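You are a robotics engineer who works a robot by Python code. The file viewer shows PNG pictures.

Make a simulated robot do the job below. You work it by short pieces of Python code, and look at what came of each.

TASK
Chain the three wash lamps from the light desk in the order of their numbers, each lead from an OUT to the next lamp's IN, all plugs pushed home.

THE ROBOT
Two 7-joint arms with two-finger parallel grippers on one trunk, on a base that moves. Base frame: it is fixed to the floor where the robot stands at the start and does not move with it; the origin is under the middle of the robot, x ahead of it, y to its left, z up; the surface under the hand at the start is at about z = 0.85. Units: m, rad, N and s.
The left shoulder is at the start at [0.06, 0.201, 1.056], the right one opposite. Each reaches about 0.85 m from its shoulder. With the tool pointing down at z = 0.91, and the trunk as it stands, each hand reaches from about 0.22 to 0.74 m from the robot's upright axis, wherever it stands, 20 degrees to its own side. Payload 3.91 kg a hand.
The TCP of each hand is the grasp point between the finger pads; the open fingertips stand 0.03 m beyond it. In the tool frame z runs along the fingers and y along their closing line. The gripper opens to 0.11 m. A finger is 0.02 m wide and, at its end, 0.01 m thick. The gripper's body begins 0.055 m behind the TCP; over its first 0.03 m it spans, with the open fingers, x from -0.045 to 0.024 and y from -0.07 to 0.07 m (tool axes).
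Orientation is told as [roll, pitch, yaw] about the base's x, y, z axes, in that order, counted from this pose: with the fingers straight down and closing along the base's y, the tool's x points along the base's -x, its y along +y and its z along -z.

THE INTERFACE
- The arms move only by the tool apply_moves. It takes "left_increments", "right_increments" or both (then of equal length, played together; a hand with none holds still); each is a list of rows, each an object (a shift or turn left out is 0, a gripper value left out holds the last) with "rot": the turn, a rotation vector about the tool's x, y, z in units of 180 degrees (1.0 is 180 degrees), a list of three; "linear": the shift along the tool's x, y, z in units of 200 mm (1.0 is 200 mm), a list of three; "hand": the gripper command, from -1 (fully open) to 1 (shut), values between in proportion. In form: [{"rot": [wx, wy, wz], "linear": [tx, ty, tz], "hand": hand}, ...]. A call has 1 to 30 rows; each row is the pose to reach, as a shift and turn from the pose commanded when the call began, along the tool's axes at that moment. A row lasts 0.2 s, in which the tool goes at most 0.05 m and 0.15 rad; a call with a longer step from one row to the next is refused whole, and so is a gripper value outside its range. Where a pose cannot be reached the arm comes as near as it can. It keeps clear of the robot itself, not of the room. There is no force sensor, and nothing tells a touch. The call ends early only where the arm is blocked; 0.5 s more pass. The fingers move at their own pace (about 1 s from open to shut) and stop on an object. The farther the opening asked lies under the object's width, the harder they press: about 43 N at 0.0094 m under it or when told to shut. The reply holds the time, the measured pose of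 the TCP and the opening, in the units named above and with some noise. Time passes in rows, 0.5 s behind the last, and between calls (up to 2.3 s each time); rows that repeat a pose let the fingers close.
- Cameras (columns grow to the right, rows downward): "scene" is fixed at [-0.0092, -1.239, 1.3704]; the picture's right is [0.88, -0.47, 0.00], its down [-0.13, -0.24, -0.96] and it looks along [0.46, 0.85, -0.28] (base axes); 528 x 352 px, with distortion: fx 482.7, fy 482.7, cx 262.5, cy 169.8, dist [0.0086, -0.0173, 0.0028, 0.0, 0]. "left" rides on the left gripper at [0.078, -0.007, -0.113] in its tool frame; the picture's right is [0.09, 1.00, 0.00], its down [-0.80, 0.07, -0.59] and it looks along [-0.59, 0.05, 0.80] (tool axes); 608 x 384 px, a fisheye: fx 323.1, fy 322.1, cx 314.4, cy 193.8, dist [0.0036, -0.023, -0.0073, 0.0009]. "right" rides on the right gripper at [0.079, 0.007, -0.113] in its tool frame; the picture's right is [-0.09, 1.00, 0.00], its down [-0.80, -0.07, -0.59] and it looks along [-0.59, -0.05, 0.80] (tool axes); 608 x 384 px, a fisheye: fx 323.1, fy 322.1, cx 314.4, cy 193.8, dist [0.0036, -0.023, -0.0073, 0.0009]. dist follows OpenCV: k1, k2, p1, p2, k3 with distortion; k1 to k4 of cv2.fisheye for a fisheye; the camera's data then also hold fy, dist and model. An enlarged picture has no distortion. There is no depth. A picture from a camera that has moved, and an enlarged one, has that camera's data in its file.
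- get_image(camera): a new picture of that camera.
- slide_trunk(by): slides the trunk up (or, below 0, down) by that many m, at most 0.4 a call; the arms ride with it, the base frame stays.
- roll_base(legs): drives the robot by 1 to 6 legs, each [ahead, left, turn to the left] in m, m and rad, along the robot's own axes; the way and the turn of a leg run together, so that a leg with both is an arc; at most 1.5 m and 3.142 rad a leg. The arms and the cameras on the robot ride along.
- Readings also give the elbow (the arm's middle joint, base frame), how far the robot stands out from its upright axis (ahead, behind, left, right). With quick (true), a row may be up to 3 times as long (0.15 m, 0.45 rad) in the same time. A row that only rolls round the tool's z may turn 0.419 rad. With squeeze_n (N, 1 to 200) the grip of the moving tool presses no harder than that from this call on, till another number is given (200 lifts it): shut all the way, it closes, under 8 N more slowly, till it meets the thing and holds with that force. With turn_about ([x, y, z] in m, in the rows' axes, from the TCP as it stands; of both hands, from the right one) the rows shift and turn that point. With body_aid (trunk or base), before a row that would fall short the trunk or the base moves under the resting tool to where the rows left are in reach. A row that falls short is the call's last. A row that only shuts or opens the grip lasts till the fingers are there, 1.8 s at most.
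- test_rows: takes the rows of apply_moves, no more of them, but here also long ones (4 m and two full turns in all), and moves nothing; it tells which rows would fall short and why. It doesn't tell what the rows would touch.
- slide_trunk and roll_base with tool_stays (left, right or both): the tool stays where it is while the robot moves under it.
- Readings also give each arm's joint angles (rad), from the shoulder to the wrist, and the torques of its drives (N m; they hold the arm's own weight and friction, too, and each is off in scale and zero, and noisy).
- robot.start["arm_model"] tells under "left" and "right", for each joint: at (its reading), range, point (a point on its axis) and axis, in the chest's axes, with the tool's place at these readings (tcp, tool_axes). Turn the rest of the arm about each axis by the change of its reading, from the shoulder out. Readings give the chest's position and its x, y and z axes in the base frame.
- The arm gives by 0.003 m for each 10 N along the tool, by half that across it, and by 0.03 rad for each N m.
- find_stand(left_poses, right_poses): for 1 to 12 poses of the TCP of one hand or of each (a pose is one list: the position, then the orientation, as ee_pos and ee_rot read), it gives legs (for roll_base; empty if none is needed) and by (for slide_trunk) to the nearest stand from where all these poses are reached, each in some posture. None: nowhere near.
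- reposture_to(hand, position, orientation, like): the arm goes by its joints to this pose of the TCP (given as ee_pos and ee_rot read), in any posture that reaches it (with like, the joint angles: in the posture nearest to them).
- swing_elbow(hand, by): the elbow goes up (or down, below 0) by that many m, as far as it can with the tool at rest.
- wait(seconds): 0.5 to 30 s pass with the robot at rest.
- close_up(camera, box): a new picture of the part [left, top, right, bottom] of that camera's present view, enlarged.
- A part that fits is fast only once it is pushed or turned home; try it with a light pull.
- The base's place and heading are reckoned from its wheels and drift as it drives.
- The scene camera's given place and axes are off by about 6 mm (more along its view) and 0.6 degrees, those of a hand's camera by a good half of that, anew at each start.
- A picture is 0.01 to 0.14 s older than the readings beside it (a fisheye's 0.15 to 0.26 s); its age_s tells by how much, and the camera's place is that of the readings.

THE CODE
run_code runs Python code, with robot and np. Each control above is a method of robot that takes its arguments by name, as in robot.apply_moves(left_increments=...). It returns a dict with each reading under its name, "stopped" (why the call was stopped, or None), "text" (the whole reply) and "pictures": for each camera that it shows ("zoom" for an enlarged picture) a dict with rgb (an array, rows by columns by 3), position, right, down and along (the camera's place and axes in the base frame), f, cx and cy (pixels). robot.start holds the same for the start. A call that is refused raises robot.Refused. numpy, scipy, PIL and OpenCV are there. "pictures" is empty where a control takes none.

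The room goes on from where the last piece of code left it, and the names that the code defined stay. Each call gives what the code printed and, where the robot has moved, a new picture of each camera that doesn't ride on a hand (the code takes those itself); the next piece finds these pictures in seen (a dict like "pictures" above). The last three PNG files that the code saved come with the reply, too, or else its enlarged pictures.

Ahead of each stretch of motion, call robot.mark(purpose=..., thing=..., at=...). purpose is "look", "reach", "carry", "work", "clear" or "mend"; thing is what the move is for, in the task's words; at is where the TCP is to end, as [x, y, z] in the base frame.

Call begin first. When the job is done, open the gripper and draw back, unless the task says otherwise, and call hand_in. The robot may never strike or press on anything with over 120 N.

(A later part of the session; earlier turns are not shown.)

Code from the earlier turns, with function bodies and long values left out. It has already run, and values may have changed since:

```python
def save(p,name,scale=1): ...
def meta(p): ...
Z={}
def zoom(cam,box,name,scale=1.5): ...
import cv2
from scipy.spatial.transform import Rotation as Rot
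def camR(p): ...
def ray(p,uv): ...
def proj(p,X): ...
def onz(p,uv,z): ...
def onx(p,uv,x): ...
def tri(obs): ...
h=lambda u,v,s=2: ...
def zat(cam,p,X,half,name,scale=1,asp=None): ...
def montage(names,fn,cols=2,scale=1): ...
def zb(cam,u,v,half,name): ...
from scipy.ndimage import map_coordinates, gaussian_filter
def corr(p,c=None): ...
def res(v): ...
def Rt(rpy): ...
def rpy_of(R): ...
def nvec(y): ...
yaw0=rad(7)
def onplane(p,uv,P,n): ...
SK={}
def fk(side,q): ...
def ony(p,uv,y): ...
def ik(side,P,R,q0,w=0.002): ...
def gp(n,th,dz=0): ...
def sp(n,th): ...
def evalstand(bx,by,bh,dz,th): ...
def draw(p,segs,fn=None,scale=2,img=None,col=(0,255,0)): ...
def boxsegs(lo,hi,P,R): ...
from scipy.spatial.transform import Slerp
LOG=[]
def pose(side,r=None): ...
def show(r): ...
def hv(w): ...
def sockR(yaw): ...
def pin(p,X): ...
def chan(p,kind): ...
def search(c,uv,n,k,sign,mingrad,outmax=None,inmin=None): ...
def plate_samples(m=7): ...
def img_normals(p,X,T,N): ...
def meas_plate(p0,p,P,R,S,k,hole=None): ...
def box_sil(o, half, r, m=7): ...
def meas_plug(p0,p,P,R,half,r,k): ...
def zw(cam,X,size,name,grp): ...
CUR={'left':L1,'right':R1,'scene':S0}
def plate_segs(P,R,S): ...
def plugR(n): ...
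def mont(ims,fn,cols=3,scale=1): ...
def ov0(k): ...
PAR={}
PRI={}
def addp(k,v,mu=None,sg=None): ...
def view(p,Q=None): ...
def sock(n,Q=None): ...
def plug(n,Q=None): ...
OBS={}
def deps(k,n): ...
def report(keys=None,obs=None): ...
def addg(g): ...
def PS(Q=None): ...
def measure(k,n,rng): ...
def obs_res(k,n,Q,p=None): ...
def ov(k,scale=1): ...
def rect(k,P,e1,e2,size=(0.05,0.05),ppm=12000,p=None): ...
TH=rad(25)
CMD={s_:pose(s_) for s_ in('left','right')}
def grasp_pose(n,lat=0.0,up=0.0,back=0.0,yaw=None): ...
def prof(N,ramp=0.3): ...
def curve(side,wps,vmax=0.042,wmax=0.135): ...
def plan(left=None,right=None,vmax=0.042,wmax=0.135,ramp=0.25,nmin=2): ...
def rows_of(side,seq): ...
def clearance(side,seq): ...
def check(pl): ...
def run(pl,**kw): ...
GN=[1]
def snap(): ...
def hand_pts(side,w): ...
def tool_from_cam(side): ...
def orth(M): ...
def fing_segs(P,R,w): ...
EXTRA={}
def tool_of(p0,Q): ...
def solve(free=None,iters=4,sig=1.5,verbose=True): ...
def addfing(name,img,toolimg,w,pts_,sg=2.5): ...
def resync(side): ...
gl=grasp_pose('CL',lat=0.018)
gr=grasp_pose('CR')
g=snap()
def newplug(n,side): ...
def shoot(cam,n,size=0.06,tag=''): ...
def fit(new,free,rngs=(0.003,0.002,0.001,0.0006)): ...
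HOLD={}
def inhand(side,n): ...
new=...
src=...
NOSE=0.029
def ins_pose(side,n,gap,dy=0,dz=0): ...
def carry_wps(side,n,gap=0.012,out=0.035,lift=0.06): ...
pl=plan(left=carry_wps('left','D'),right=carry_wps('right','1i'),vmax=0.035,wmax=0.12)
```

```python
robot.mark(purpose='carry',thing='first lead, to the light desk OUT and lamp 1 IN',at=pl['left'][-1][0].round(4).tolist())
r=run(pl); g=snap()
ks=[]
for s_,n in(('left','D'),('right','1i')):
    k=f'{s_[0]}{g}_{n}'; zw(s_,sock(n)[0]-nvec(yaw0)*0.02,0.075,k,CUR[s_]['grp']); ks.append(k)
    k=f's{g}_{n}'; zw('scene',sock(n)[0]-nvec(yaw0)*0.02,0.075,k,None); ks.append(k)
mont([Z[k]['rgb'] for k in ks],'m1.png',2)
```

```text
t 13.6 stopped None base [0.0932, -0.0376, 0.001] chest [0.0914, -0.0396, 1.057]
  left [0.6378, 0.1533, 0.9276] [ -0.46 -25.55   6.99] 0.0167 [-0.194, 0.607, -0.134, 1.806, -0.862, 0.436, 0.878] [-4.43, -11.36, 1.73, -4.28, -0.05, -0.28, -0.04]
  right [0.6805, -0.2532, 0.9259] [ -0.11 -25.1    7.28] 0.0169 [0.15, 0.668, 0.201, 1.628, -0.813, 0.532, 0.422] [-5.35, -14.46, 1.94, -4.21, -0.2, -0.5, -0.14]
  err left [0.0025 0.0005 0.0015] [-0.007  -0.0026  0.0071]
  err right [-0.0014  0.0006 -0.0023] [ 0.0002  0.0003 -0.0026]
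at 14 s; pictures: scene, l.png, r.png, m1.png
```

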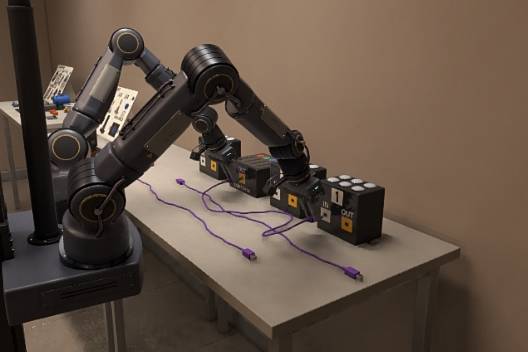

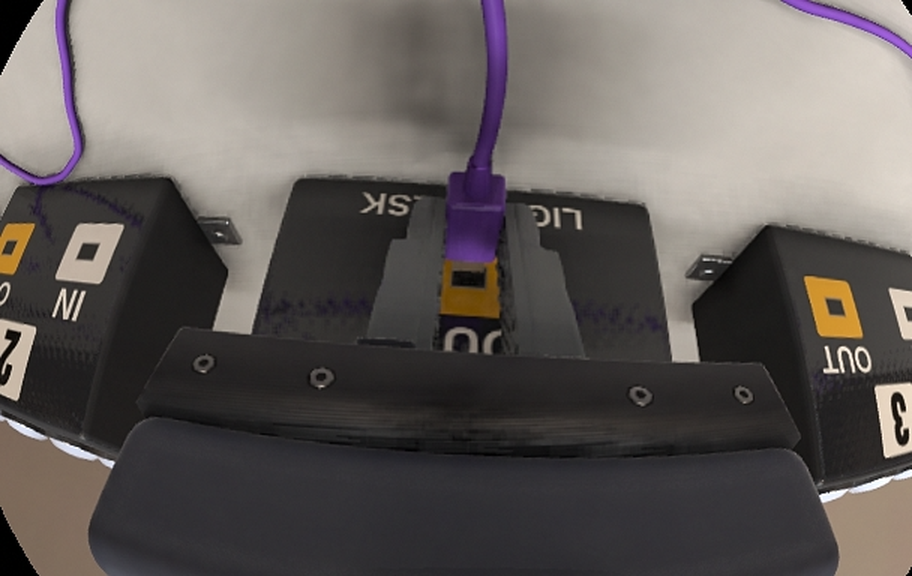

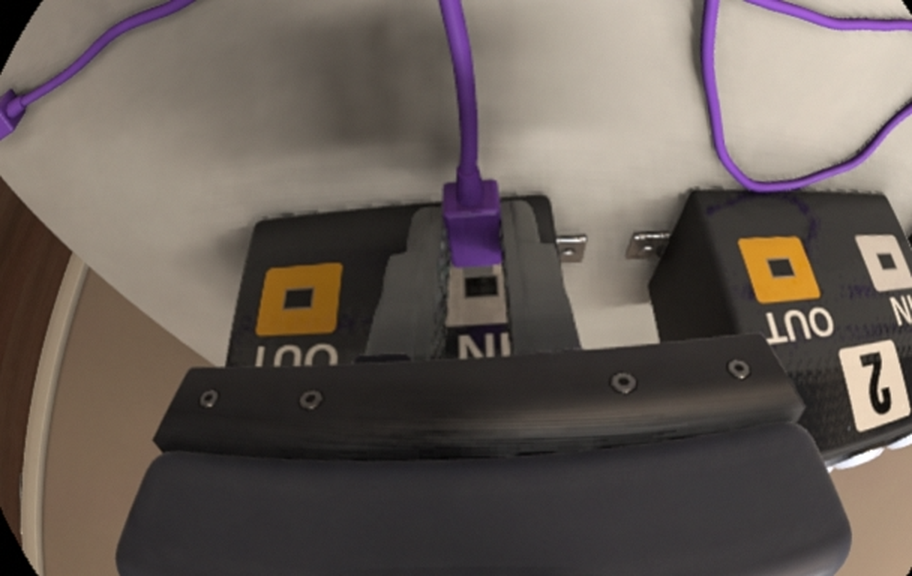

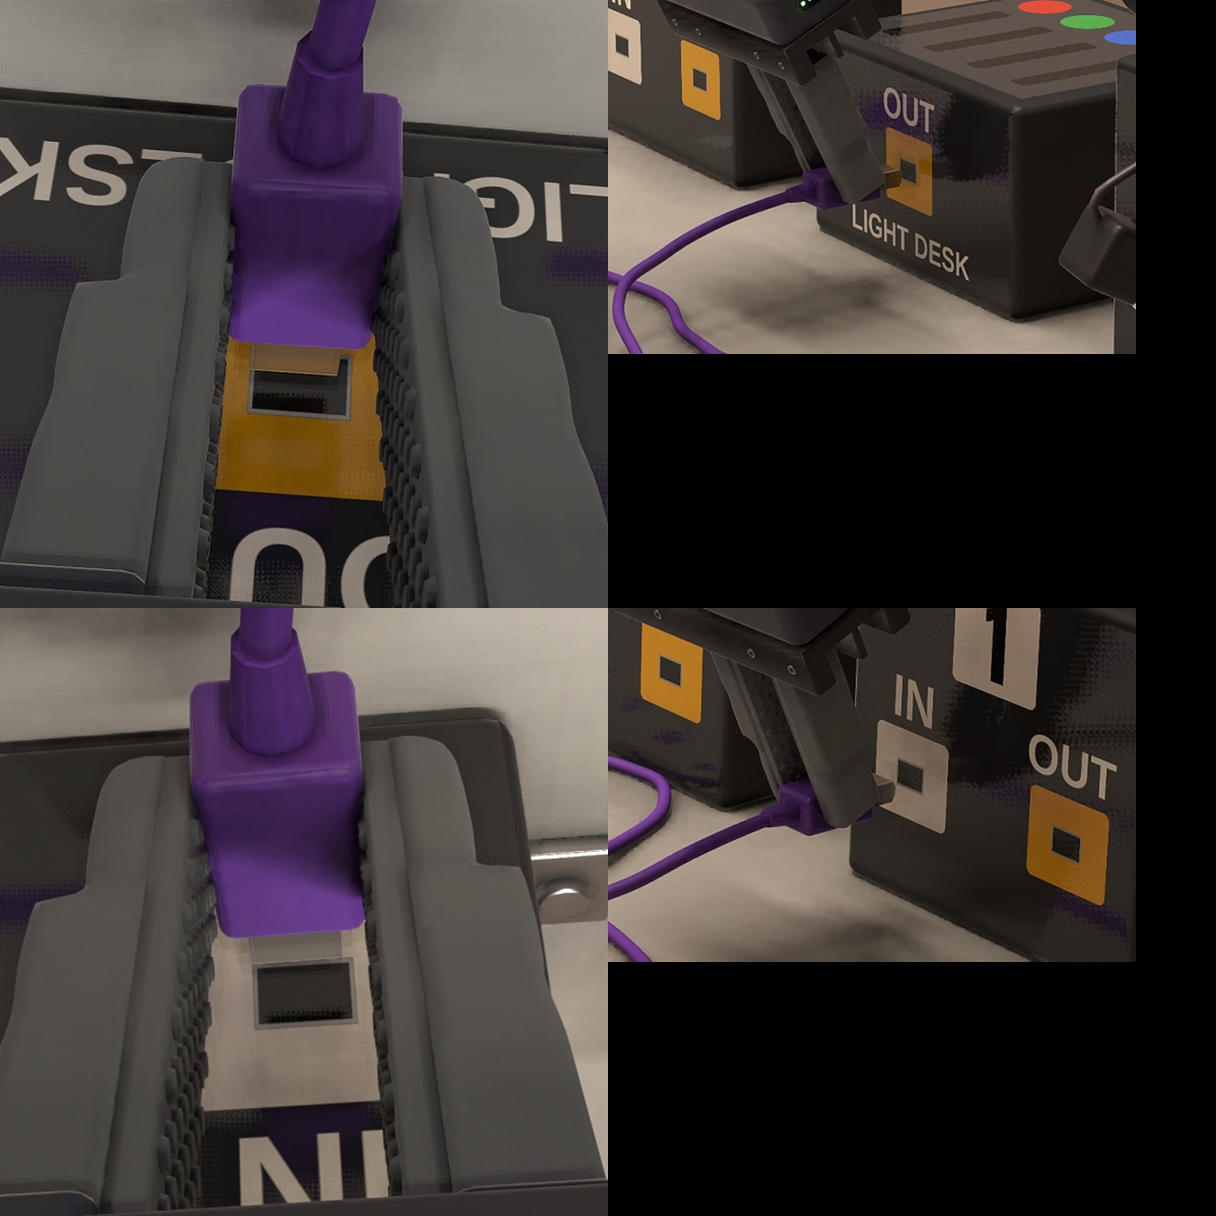

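```python
src='''
def hole_meas(k,n,rng,sides=('top','l','r','bot'),zmin=-1):
    p=view(Z[k]); P,R=sock(n); H=PAR['hole']; U,T,N=plate_samples(9)
    keep=np.array([('top' if nn[2]>0 else 'bot' if nn[2]<0 else 'l' if nn[1]>0 else 'r') in sides for nn in N])&(U[:,2]>=zmin)
    U,T,N=U[keep],T[keep],N[keep]
    X=(U*[0,H[0]/2,H[1]/2]-[H[2],0,0])@R.T+P; uv,nn=img_normals(p,X,T@R.T,N@R.T); kk=max(3,rng*p['f']/((P-p['position'])@p['along']))
    c=Z[k].setdefault('_blue',gaussian_filter(Z[k]['rgb'][...,2].astype(float),0.7))
    # inner edge of the grey rim: first rise going outward
    d=[]
    s=np.arange(-kk-2,kk+2.01,0.5)
    for a,b in zip(uv,nn):
        q=a+s[:,None]*b; v=map_coordinates(c,[q[:,1],q[:,0]],order=1); gr_=np.gradient(gaussian_filter(v,1.5),0.5)
        pk=[i for i in range(3,len(s)-3) if gr_[i]>max(4,0.35*gr_.max()) and gr_[i]>=gr_[i-1] and gr_[i]>gr_[i+1]]
        d.append(s[pk[0]]+0.25*(gr_[pk[0]-1]-gr_[pk[0]+1])/(gr_[pk[0]-1]-2*gr_[pk[0]]+gr_[pk[0]+1]) if pk else np.nan)
    d=np.array(d);ok=np.isfinite(d); U=U[ok];nn=nn[ok];m=uv[ok]+d[ok,None]*nn
    def f(Q):
        P,R=sock(n,Q);H=Q['hole']; r=((pin(view(Z[k],Q),(U*[0,H[0]/2,H[1]/2]-[H[2],0,0])@R.T+P)-m)*nn).sum(1)
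        return np.sign(r)*np.sqrt(2*np.log1p(r*r/2))/1.2
    EXTRA['h_'+k+n]=(deps(k,n)|{'hole'},f); return m
def held(side,Q=None):
    P,R=tool_of(CUR[side],Q or PAR); return P+R@HOLD[side][0],R@HOLD[side][1]
def nose_segs(P,R):
    return boxsegs([0.0157,-.0058,-.0041],[0.0268,.0058,.0041],P,R)+[np.array([[.029,-.0048,.002],[.029,.0048,.002],[.029,.0048,-.002],[.029,-.0048,-.002],[.029,-.0048,.002]])@R.T+P]
def ov2(k,side,n,scale=1):
    P,R=held(side); S,Rs=sock(n); H=PAR['hole']
    im=draw(view(Z[k]),plate_segs(S,Rs,PS())+plate_segs(S-Rs[:,0]*H[2],Rs,np.array([0,H[0],H[1]])),scale=scale)
    return draw(view(Z[k]),boxsegs(-PAR['half'],PAR['half'],P,R)+nose_segs(P,R),scale=scale,img=im,col=(0,255,255))
def rel(side,n):
    P,R=held(side); S,Rs=sock(n); t=Rs.T@(P+R[:,0]*NOSE-S); e=Rot.from_matrix(Rs.T@R).as_euler('xyz')
    print(side,n,'nose tip vs socket (mm)',(t*1000).round(2),'deg',np.degrees(e).round(2)); return t,e
def locate(side,n,others,**kw):
    g=GN[0]; G=CUR[side]['grp']; new=[(shoot(side,o,0.07),o) for o in others]; new=[x for x in new if x[0]]
    fit(new,['g_'+G],rngs=(0.003,0.002,0.001))
    return new
'''
exec(src)
addp('hole',[0.0131,0.0091,0.0003],sg=[.0005,.0005,.0003])
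new=locate('left','D',['2i','3o'])+locate('right','1i',['1o','2o'])
for rng in(0.0012,0.0006):
    for k,n in new:
        if n!='2i': hole_meas(k,n,rng)
    hole_meas(f'l{g}_D','D',rng,('top','l','r'),0);hole_meas(f'r{g}_1i','1i',rng,('top','l','r'),-0.5)
    solve(iters=2)
    for k,n in new: measure(k,n,0.001)
report(['hole','tz','dims','half',f'g_L{g}',f'g_R{g}','box_D','box_1','box_2','box_3','cal_left','cal_right'],new)
for k,(d,f) in EXTRA.items(): print(k,len(f(PAR)),np.median(np.abs(f(PAR))).round(2))
inh={}
for s_,n,gg in(('left','CLg','l4_CLg'),('right','CRg','r4_CRg')):
    P,R=tool_of(Z[gg],PAR); Pp,Rp=plug(n); HOLD[s_]=(R.T@(Pp-P),R.T@Rp)
rel('left','D');rel('right','1i')
mont([ov2(f'l{g}_D','left','D',1.3),ov2(f'r{g}_1i','right','1i',1.3)],'m1.png',2)
mont([ov2(f's{g}_D','left','D',3)[250:800,500:1200],ov2(f's{g}_1i','right','1i',3)[250:800,500:1200]],'m2.png',2)
mont([ov(k) for k,n in new],'m3.png',4,0.6)
```

```text
hole [0.013, 0.00902, 0.00037] +- [4e-05, 5e-05, 5e-05]
tz [0.85012] +- [0.00054]
dims [0.03808, 0.07981, 0.04948, 0.0341] +- [9e-05, 9e-05, 0.00013, 0.0001]
half [0.01569, 0.00879, 0.00727] +- [4e-05, 3e-05, 4e-05]
g_L5 [0.00112, -0.00056, -0.00011, 0.00029, -0.00035, -0.00019] +- [0.00042, 0.00036, 0.00033, 0.00073, 0.00111, 0.00079]
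g_R5 [0.00049, 0.00069, -0.00052, 0.00054, 0.00029, -6e-05] +- [0.0004, 0.00038, 0.00036, 0.00079, 0.00112, 0.0009]
box_D [0.68366, 0.1588, 0.12232] +- [0.00036, 0.00036, 0.00511]
box_1 [0.73844, -0.28706, 0.1229] +- [0.00038, 0.00037, 0.00138]
box_2 [0.71165, -0.06916, 0.12277] +- [0.00033, 0.00032, 0.0017]
box_3 [0.65556, 0.38676, 0.12286] +- [0.00044, 0.00048, 0.00159]
cal_left [-0.00011, 0.0003, -0.00036, 0.00433, -0.00269, -0.00037] +- [0.00022, 0.00038, 0.00047, 0.00107, 0.00088, 0.00079]
cal_right [-0.00084, -0.00065, -0.00127, 0.00261, 0.00051, -0.00406] +- [0.00027, 0.00049, 0.00046, 0.00131, 0.00099, 0.00084]
[('l5_2i', '2i', 28, 0.07), ('l5_3o', '3o', 28, 0.32), ('r5_1o', '1o', 28, 0.31), ('r5_2o', '2o', 28, 0.33)]
fl 6 0.22
fr 4 0.63
fl0 4 0.18
fs0 4 0.46
fs3 2 1.15
h_l5_3o3o 36 0.09
h_r5_1o1o 36 0.14
h_r5_2o2o 36 0.15
h_l5_DD 19 0.11
h_r5_1i1i 23 0.07
left D nose tip vs socket (mm) [-9.11 -1.19  1.01] deg [-0.35  0.03  0.34]
right 1i nose tip vs socket (mm) [-12.65  -0.27  -0.74] deg [ 0.14 -0.02 -0.05]
at 14 s; pictures: m1.png, m2.png, m3.png
```

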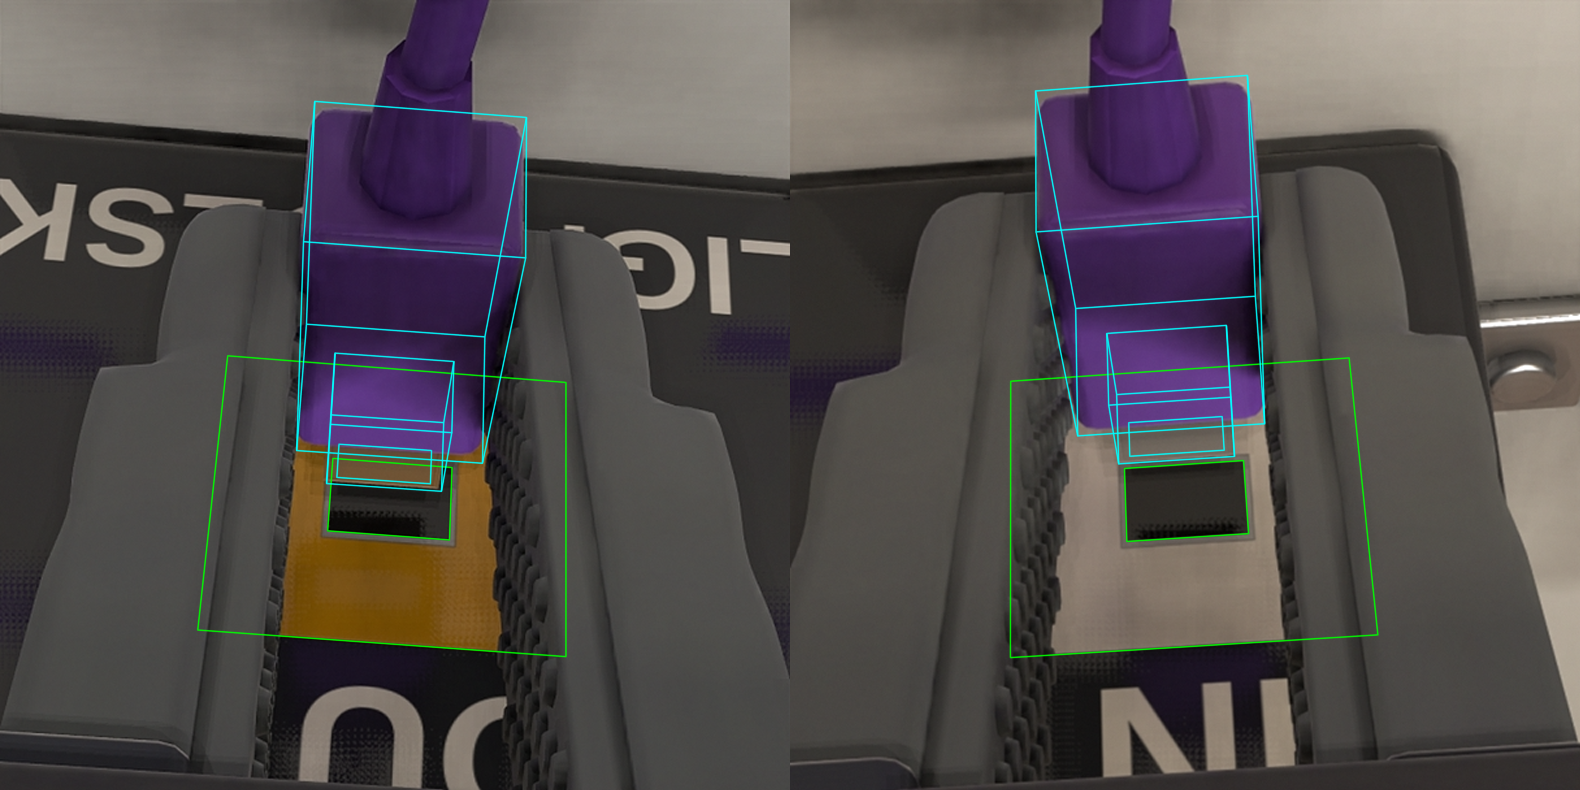

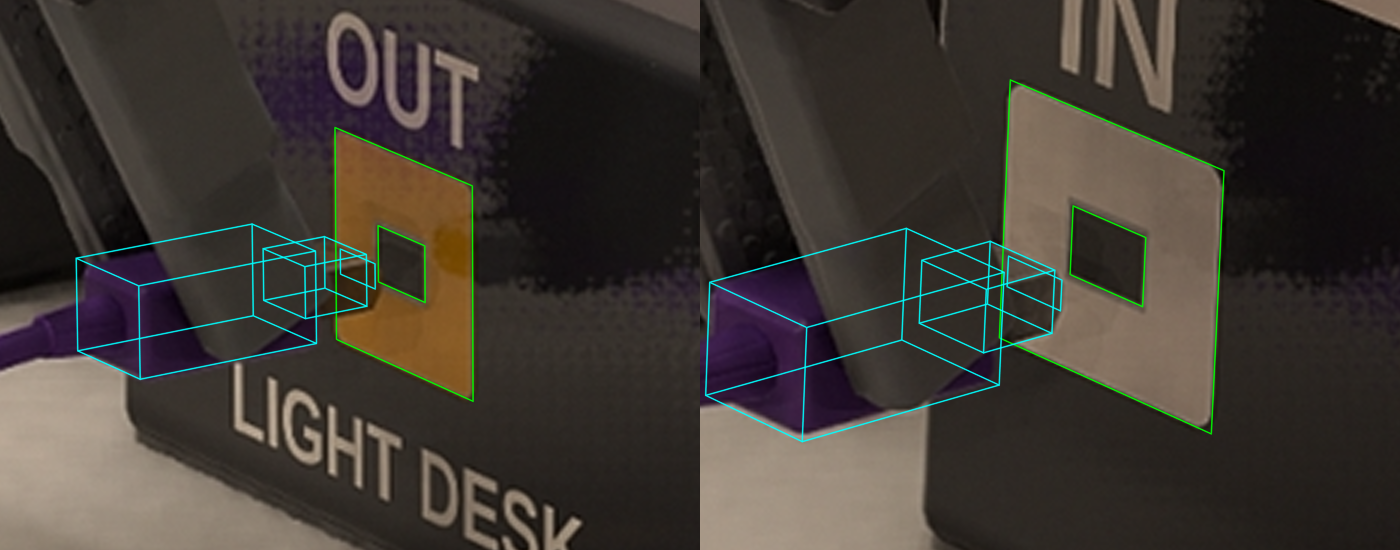

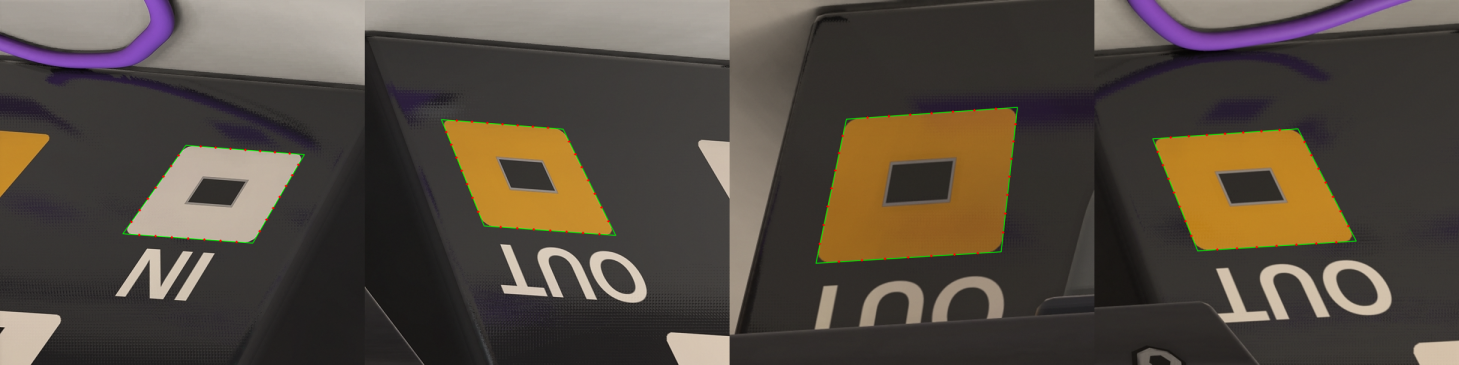

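```python
src='''
def cmd_for(side,n,gap,dy=0,dz=0,rot=True):
    """command that puts the held plug's nose at gap before the socket, from the pose seen last"""
    Pa,Ra=tool_of(CUR[side],PAR); Pt,Rt_=ins_pose(side,n,gap,dy,dz)
    if not rot:
        S,Rs=sock(n); P,R=held(side); return CMD[side][0]+(S+Rs@np.array([-gap,dy,dz])-(P+R[:,0]*NOSE)),CMD[side][1]
    return CMD[side][0]+(Pt-Pa),Rt_@Ra.T@CMD[side][1]
def look(targets,fn='m1.png'):
    g=snap(); ims=[];sims=[]
    for side,(n,others) in targets.items():
        G=CUR[side]['grp']; new=locate(side,n,others)
        k=f'{side[0]}{g}_{n}'; zw(side,held(side)[0]+nvec(yaw0)*0.015,0.06,k,G)
        for kk,o in new: hole_meas(kk,o,0.0007)
        t,e=rel(side,n)
        if t[0]<-0.001: hole_meas(k,n,0.0008,('top',))
        solve(free=['g_'+G],iters=2); rel(side,n); print('  g',PAR['g_'+G].round(4),[(kk,len(OBS[(kk,o)]['U']),np.median(np.abs(obs_res(kk,o,PAR))).round(2)) for kk,o in new])
        ims.append(ov2(k,side,n,1.2)); ks=f's{g}_{n}'; zw('scene',sock(n)[0]-nvec(yaw0)*0.015,0.06,ks,None)
        sims+=[cv2.resize(Z[ks]['rgb'],None,fx=3,fy=3,interpolation=cv2.INTER_CUBIC)[280:780,450:1150],ov2(ks,side,n,3)[280:780,450:1150]]
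    mont(ims,'m1.png',2); mont(sims,'m2.png',2)
'''
exec(src)
pl=plan(left=[cmd_for('left','D',0.0025,dz=0.0002)],right=[cmd_for('right','1i',0.0025)],vmax=0.005,nmin=3)
robot.mark(purpose='carry',thing='first lead, to the mouths of the light desk OUT and lamp 1 IN',at=pl['left'][-1][0].round(4).tolist())
r=run(pl)
look({'left':('D',['2i','3o']),'right':('1i',['1o','2o'])})
```

```text
t 14.7 stopped None base [0.0932, -0.0376, 0.001] chest [0.0902, -0.039, 1.0559]
  left [0.6448, 0.1546, 0.9255] [  0.06 -25.9    6.25] 0.0167 [-0.182, 0.62, -0.129, 1.784, -0.86, 0.44, 0.857] [-4.83, -11.8, 1.75, -4.37, -0.1, -0.45, -0.02]
  right [0.6911, -0.2535, 0.9283] [  0.06 -25.04   7.73] 0.0169 [0.173, 0.695, 0.241, 1.58, -0.82, 0.567, 0.403] [-6.03, -15.2, 2.1, -4.1, -0.25, -0.5, -0.12]
  err left [ 0.0031 -0.0003  0.0002] [-0.0044 -0.0079  0.0039]
  err right [-0.0009 -0.0012 -0.0006] [0.0052 0.0017 0.0058]
left D nose tip vs socket (mm) [-2.47  0.71 -0.51] deg [ 0.11 -0.28 -0.11]
left D nose tip vs socket (mm) [-2.46  0.7  -0.56] deg [ 0.1  -0.3  -0.12]
  g [ 0.0003 -0.0002  0.0004  0.0012  0.     -0.0003] [('l6_2i', 28, np.float64(0.17)), ('l6_3o', 28, np.float64(0.31))]
right 1i nose tip vs socket (mm) [-1.72 -0.48  0.29] deg [0.15 0.05 0.43]
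right 1i nose tip vs socket (mm) [-1.7  -0.54  0.22] deg [0.15 0.02 0.43]
  g [ 0.0008 -0.0001 -0.0012  0.0007  0.0005 -0.0006] [('r6_1o', 28, np.float64(0.39)), ('r6_2o', 28, np.float64(0.4))]
at 15 s; pictures: scene, r.png, m1.png, m2.png
```

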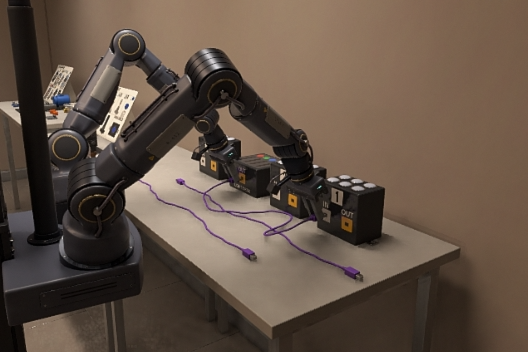

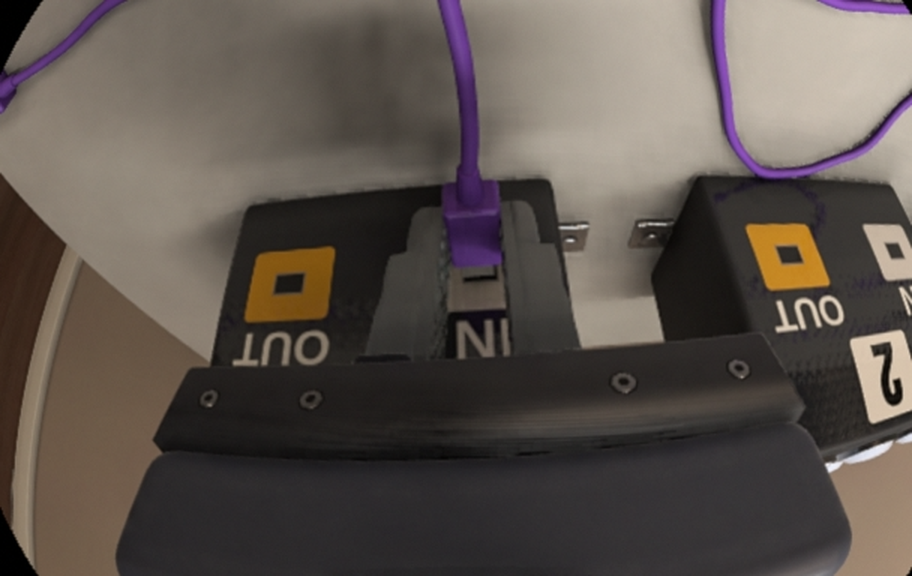

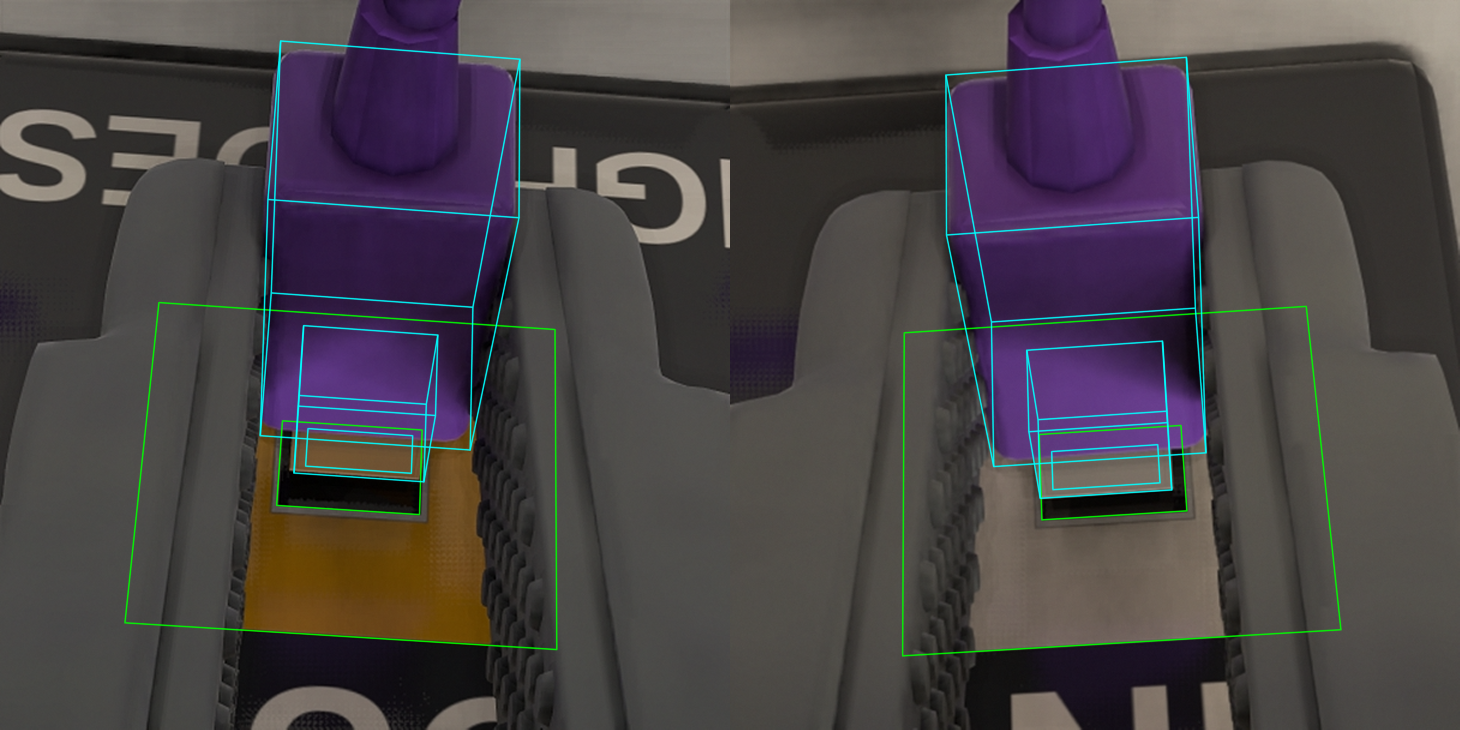

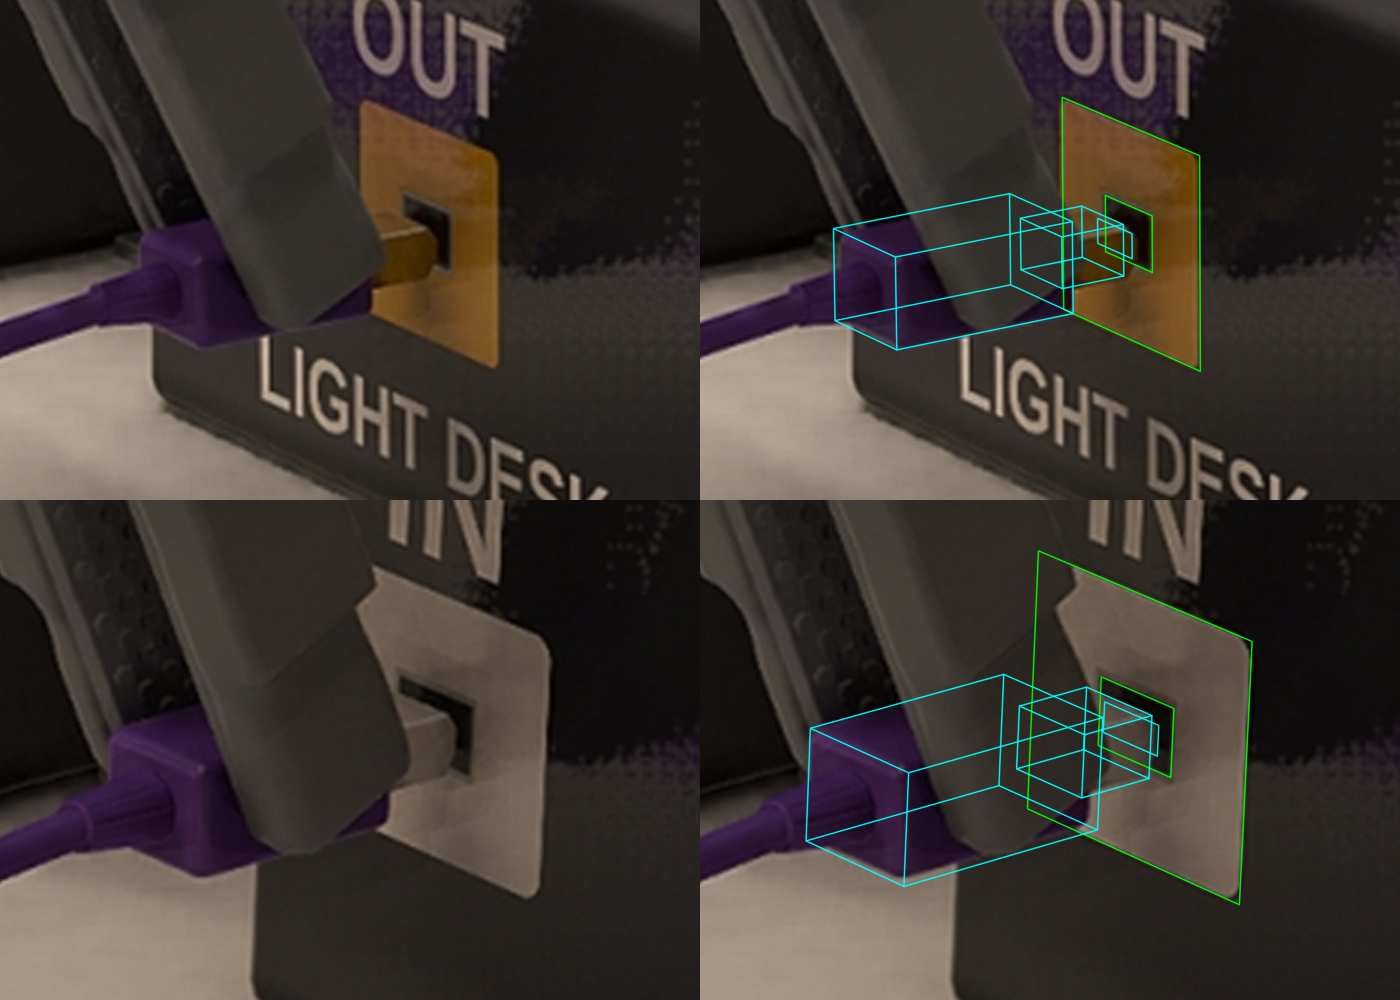

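```python
def push_wps(side,n,over=0.003,dy=0,dz=0):
    return [cmd_for(side,n,0.0,dy,dz,rot=False),cmd_for(side,n,-0.0133-over,dy,dz,rot=False)]
pl=plan(left=push_wps('left','D',dy=0.0002),right=push_wps('right','1i'),vmax=0.004,nmin=5)
robot.mark(purpose='work',thing='push the first lead home in the light desk OUT and lamp 1 IN',at=pl['left'][-1][0].round(4).tolist())
r=run(pl)
look({'left':('D',['2i','3o']),'right':('1i',['1o','2o'])})
```

```text
t 16.5 stopped None base [0.093, -0.0376, 0.001] chest [0.0889, -0.039, 1.0562]
  left [0.6588, 0.1562, 0.9273] [  0.4  -25.21   6.13] 0.0167 [-0.147, 0.654, -0.089, 1.707, -0.819, 0.489, 0.794] [-4.59, -12.71, 1.19, -7.59, -0.76, -1.54, -0.02]
  right [0.7043, -0.2515, 0.9288] [ -0.06 -24.64   7.73] 0.0169 [0.168, 0.738, 0.253, 1.503, -0.801, 0.609, 0.372] [-6.71, -14.18, 2.5, -6.83, -0.58, -1.79, -0.12]
  err left [-0.0016 -0.0004  0.0015] [-0.0003  0.0046  0.0045]
  err right [-0.0055 -0.002   0.0001] [0.0025 0.0084 0.0049]
left D nose tip vs socket (mm) [11.08  0.24  0.61] deg [ 0.35  0.3  -0.12]
left D nose tip vs socket (mm) [11.1   0.2   0.57] deg [ 0.35  0.27 -0.13]
  g [-0.0008 -0.      0.0001 -0.0003  0.0003  0.0005] [('l7_2i', 28, np.float64(0.16)), ('l7_3o', 28, np.float64(0.37))]
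right 1i nose tip vs socket (mm) [10.42  0.08 -0.  ] deg [0.19 0.57 0.4 ]
right 1i nose tip vs socket (mm) [10.42  0.04 -0.04] deg [0.18 0.55 0.39]
  g [-0.0016 -0.0012 -0.      0.001   0.0009 -0.0009] [('r7_1o', 28, np.float64(0.29)), ('r7_2o', 28, np.float64(0.36))]
at 16 s; pictures: scene, r.png, m1.png, m2.png
```

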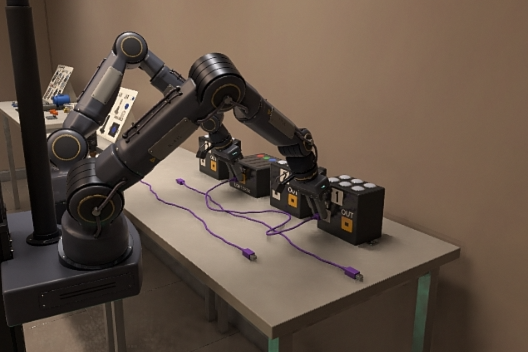

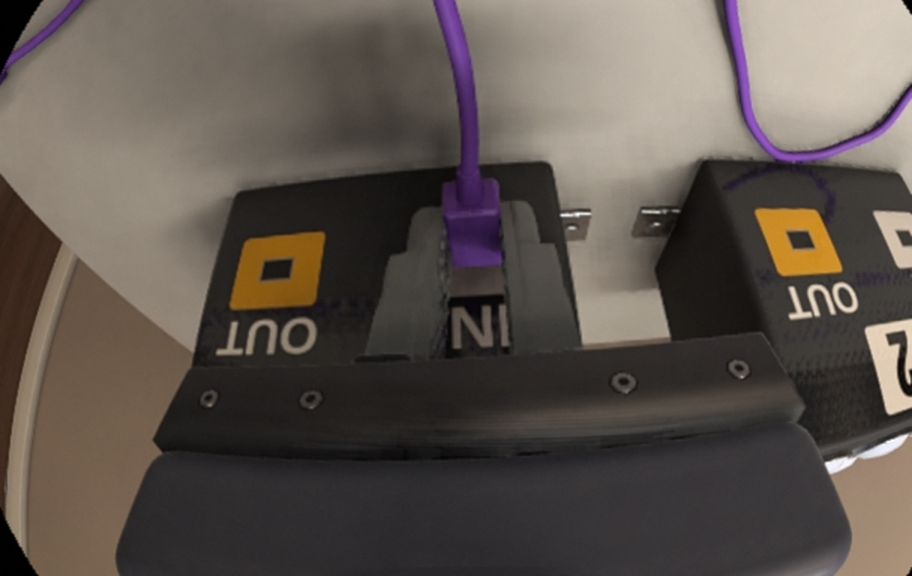

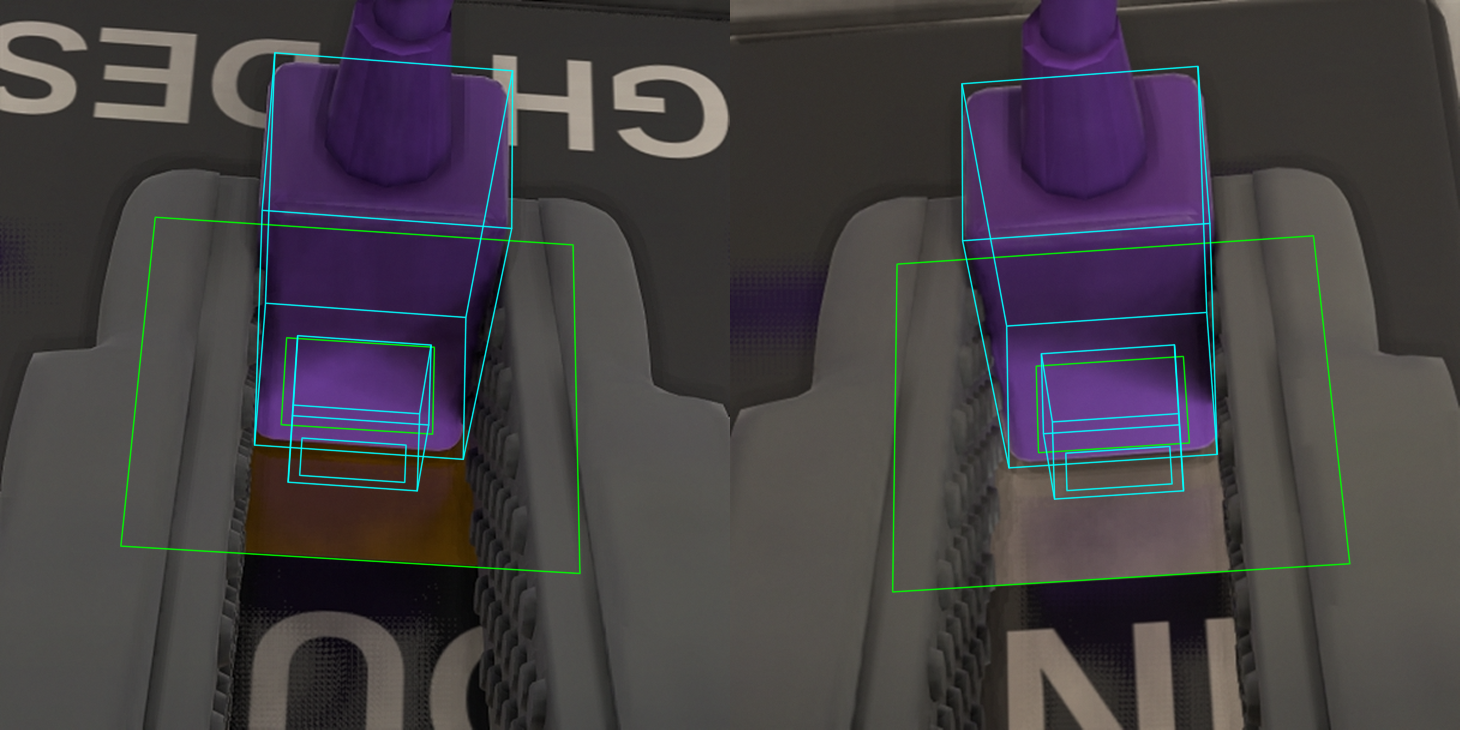

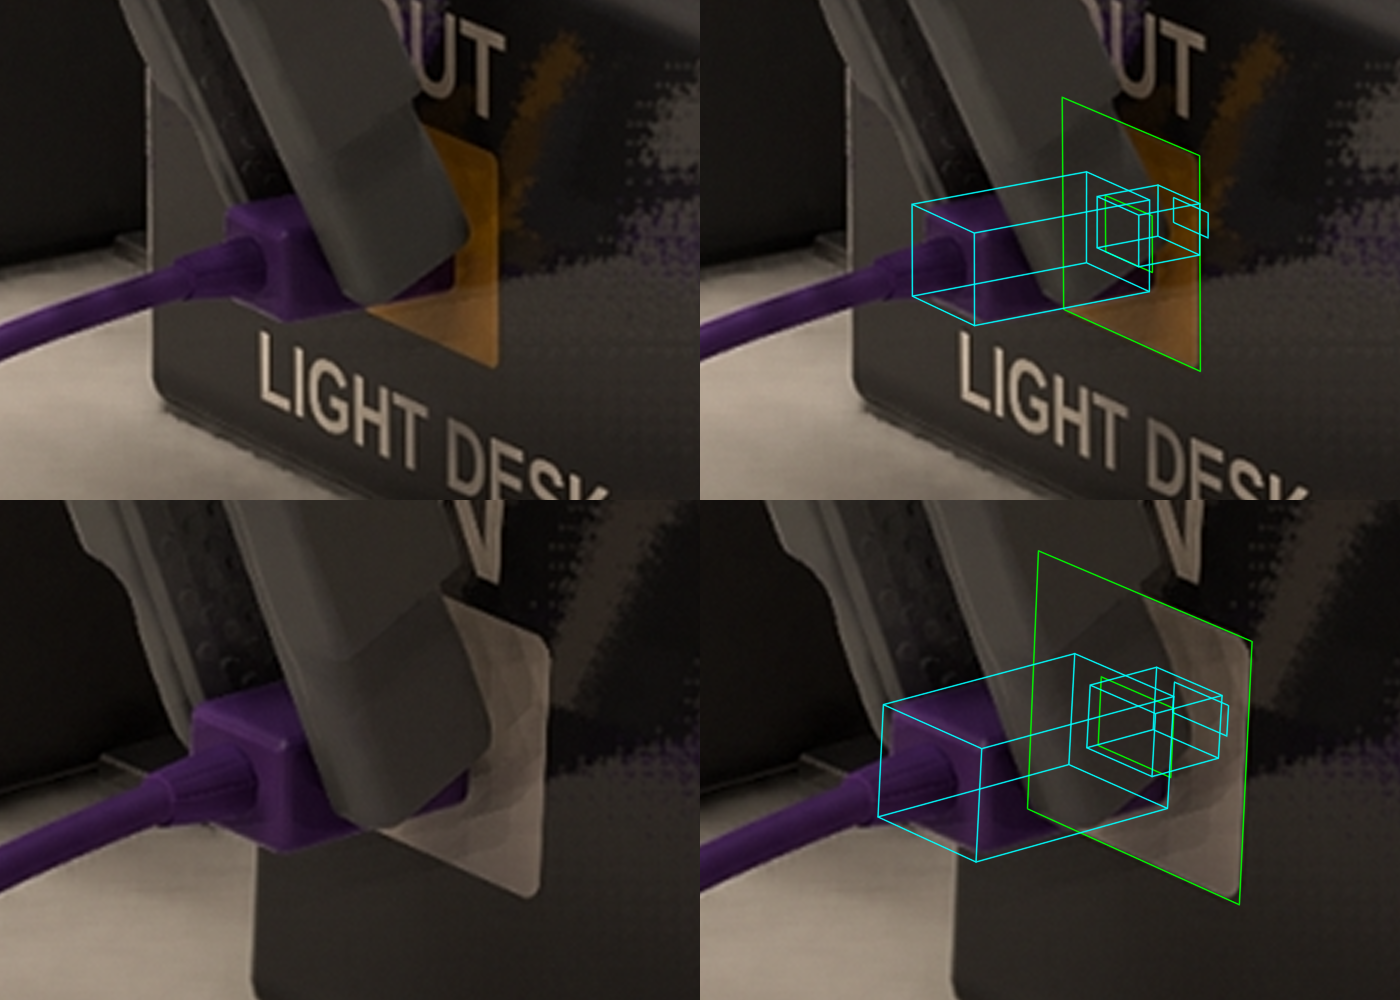

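```python
src='''
def force(side,r,r0):
    q=np.array(r[side+'_joint angles']); p,R,_=fk(side,q); tip=lambda q:(lambda a:a[0]+a[1][:,2]*0.028)(fk(side,q))
    J=np.array([(tip(q+1e-5*np.eye(7)[i])-tip(q))/1e-5 for i in range(7)])
    dt=np.array(r[side+'_joint torques'])-np.array(r0[side+'_joint torques']); w=1/np.array([.7,.9,.5,.5,.2,.2,.15])
    return (np.linalg.lstsq(J*w[:,None],dt*w,rcond=None)[0]@sockR(yaw0)).round(1)
def shift(side,d,dy=0,dz=0): return (CMD[side][0]+sockR(yaw0)@np.array([d,dy,dz]),CMD[side][1])
'''
exec(src)
rfree=LOG[-2]
print([force(s_,LOG[-1],rfree) for s_ in('left','right')])
pl=plan(left=[shift('left',0.006)],right=[shift('right',0.006)],vmax=0.003,nmin=3)
r=run(pl)
print([force(s_,LOG[-1],rfree) for s_ in('left','right')])
look({'left':('D',['2i','3o']),'right':('1i',['1o','2o'])})
```

```text
[array([ 8.3,  0.3, -0.8]), array([ 8.6, -0.2, -2.8])]
t 17.1 stopped None base [0.093, -0.0376, 0.001] chest [0.0876, -0.0406, 1.0557]
  left [0.6591, 0.1561, 0.9275] [  0.34 -24.81   6.19] 0.0167 [-0.14, 0.661, -0.08, 1.693, -0.806, 0.504, 0.78] [-4.38, -13.06, 1.3, -11.35, -1.47, -2.85, -0.11]
  right [0.7066, -0.2519, 0.9286] [ -0.06 -24.47   7.68] 0.0169 [0.166, 0.749, 0.253, 1.485, -0.796, 0.621, 0.367] [-6.41, -14.95, 3.61, -8.79, -0.74, -2.89, -0.22]
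  err left [-0.0073 -0.0013  0.0017] [-0.002   0.0115  0.0051]
  err right [-0.0091 -0.0031 -0.0001] [0.0021 0.0113 0.0039]
[array([17.8, -0.2, -2.3]), array([13.8, -0.2, -2.5])]
left D nose tip vs socket (mm) [12.27  0.24  0.5 ] deg [ 0.37  0.74 -0.08]
left D nose tip vs socket (mm) [12.28  0.17  0.44] deg [ 0.37  0.79 -0.08]
  g [ 0.0006 -0.0007  0.0004  0.0009 -0.0007 -0.0017] [('l8_2i', 28, np.float64(0.17)), ('l8_3o', 28, np.float64(0.37))]
right 1i nose tip vs socket (mm) [13.12 -0.02 -0.05] deg [0.15 0.74 0.33]
right 1i nose tip vs socket (mm) [13.06  0.01 -0.06] deg [0.1  0.78 0.25]
  g [-0.     -0.0005 -0.0009  0.0021  0.0004 -0.    ] [('r8_1o', 28, np.float64(0.43)), ('r8_2o', 28, np.float64(0.28))]
at 17 s; pictures: scene, r.png, m1.png, m2.png
```

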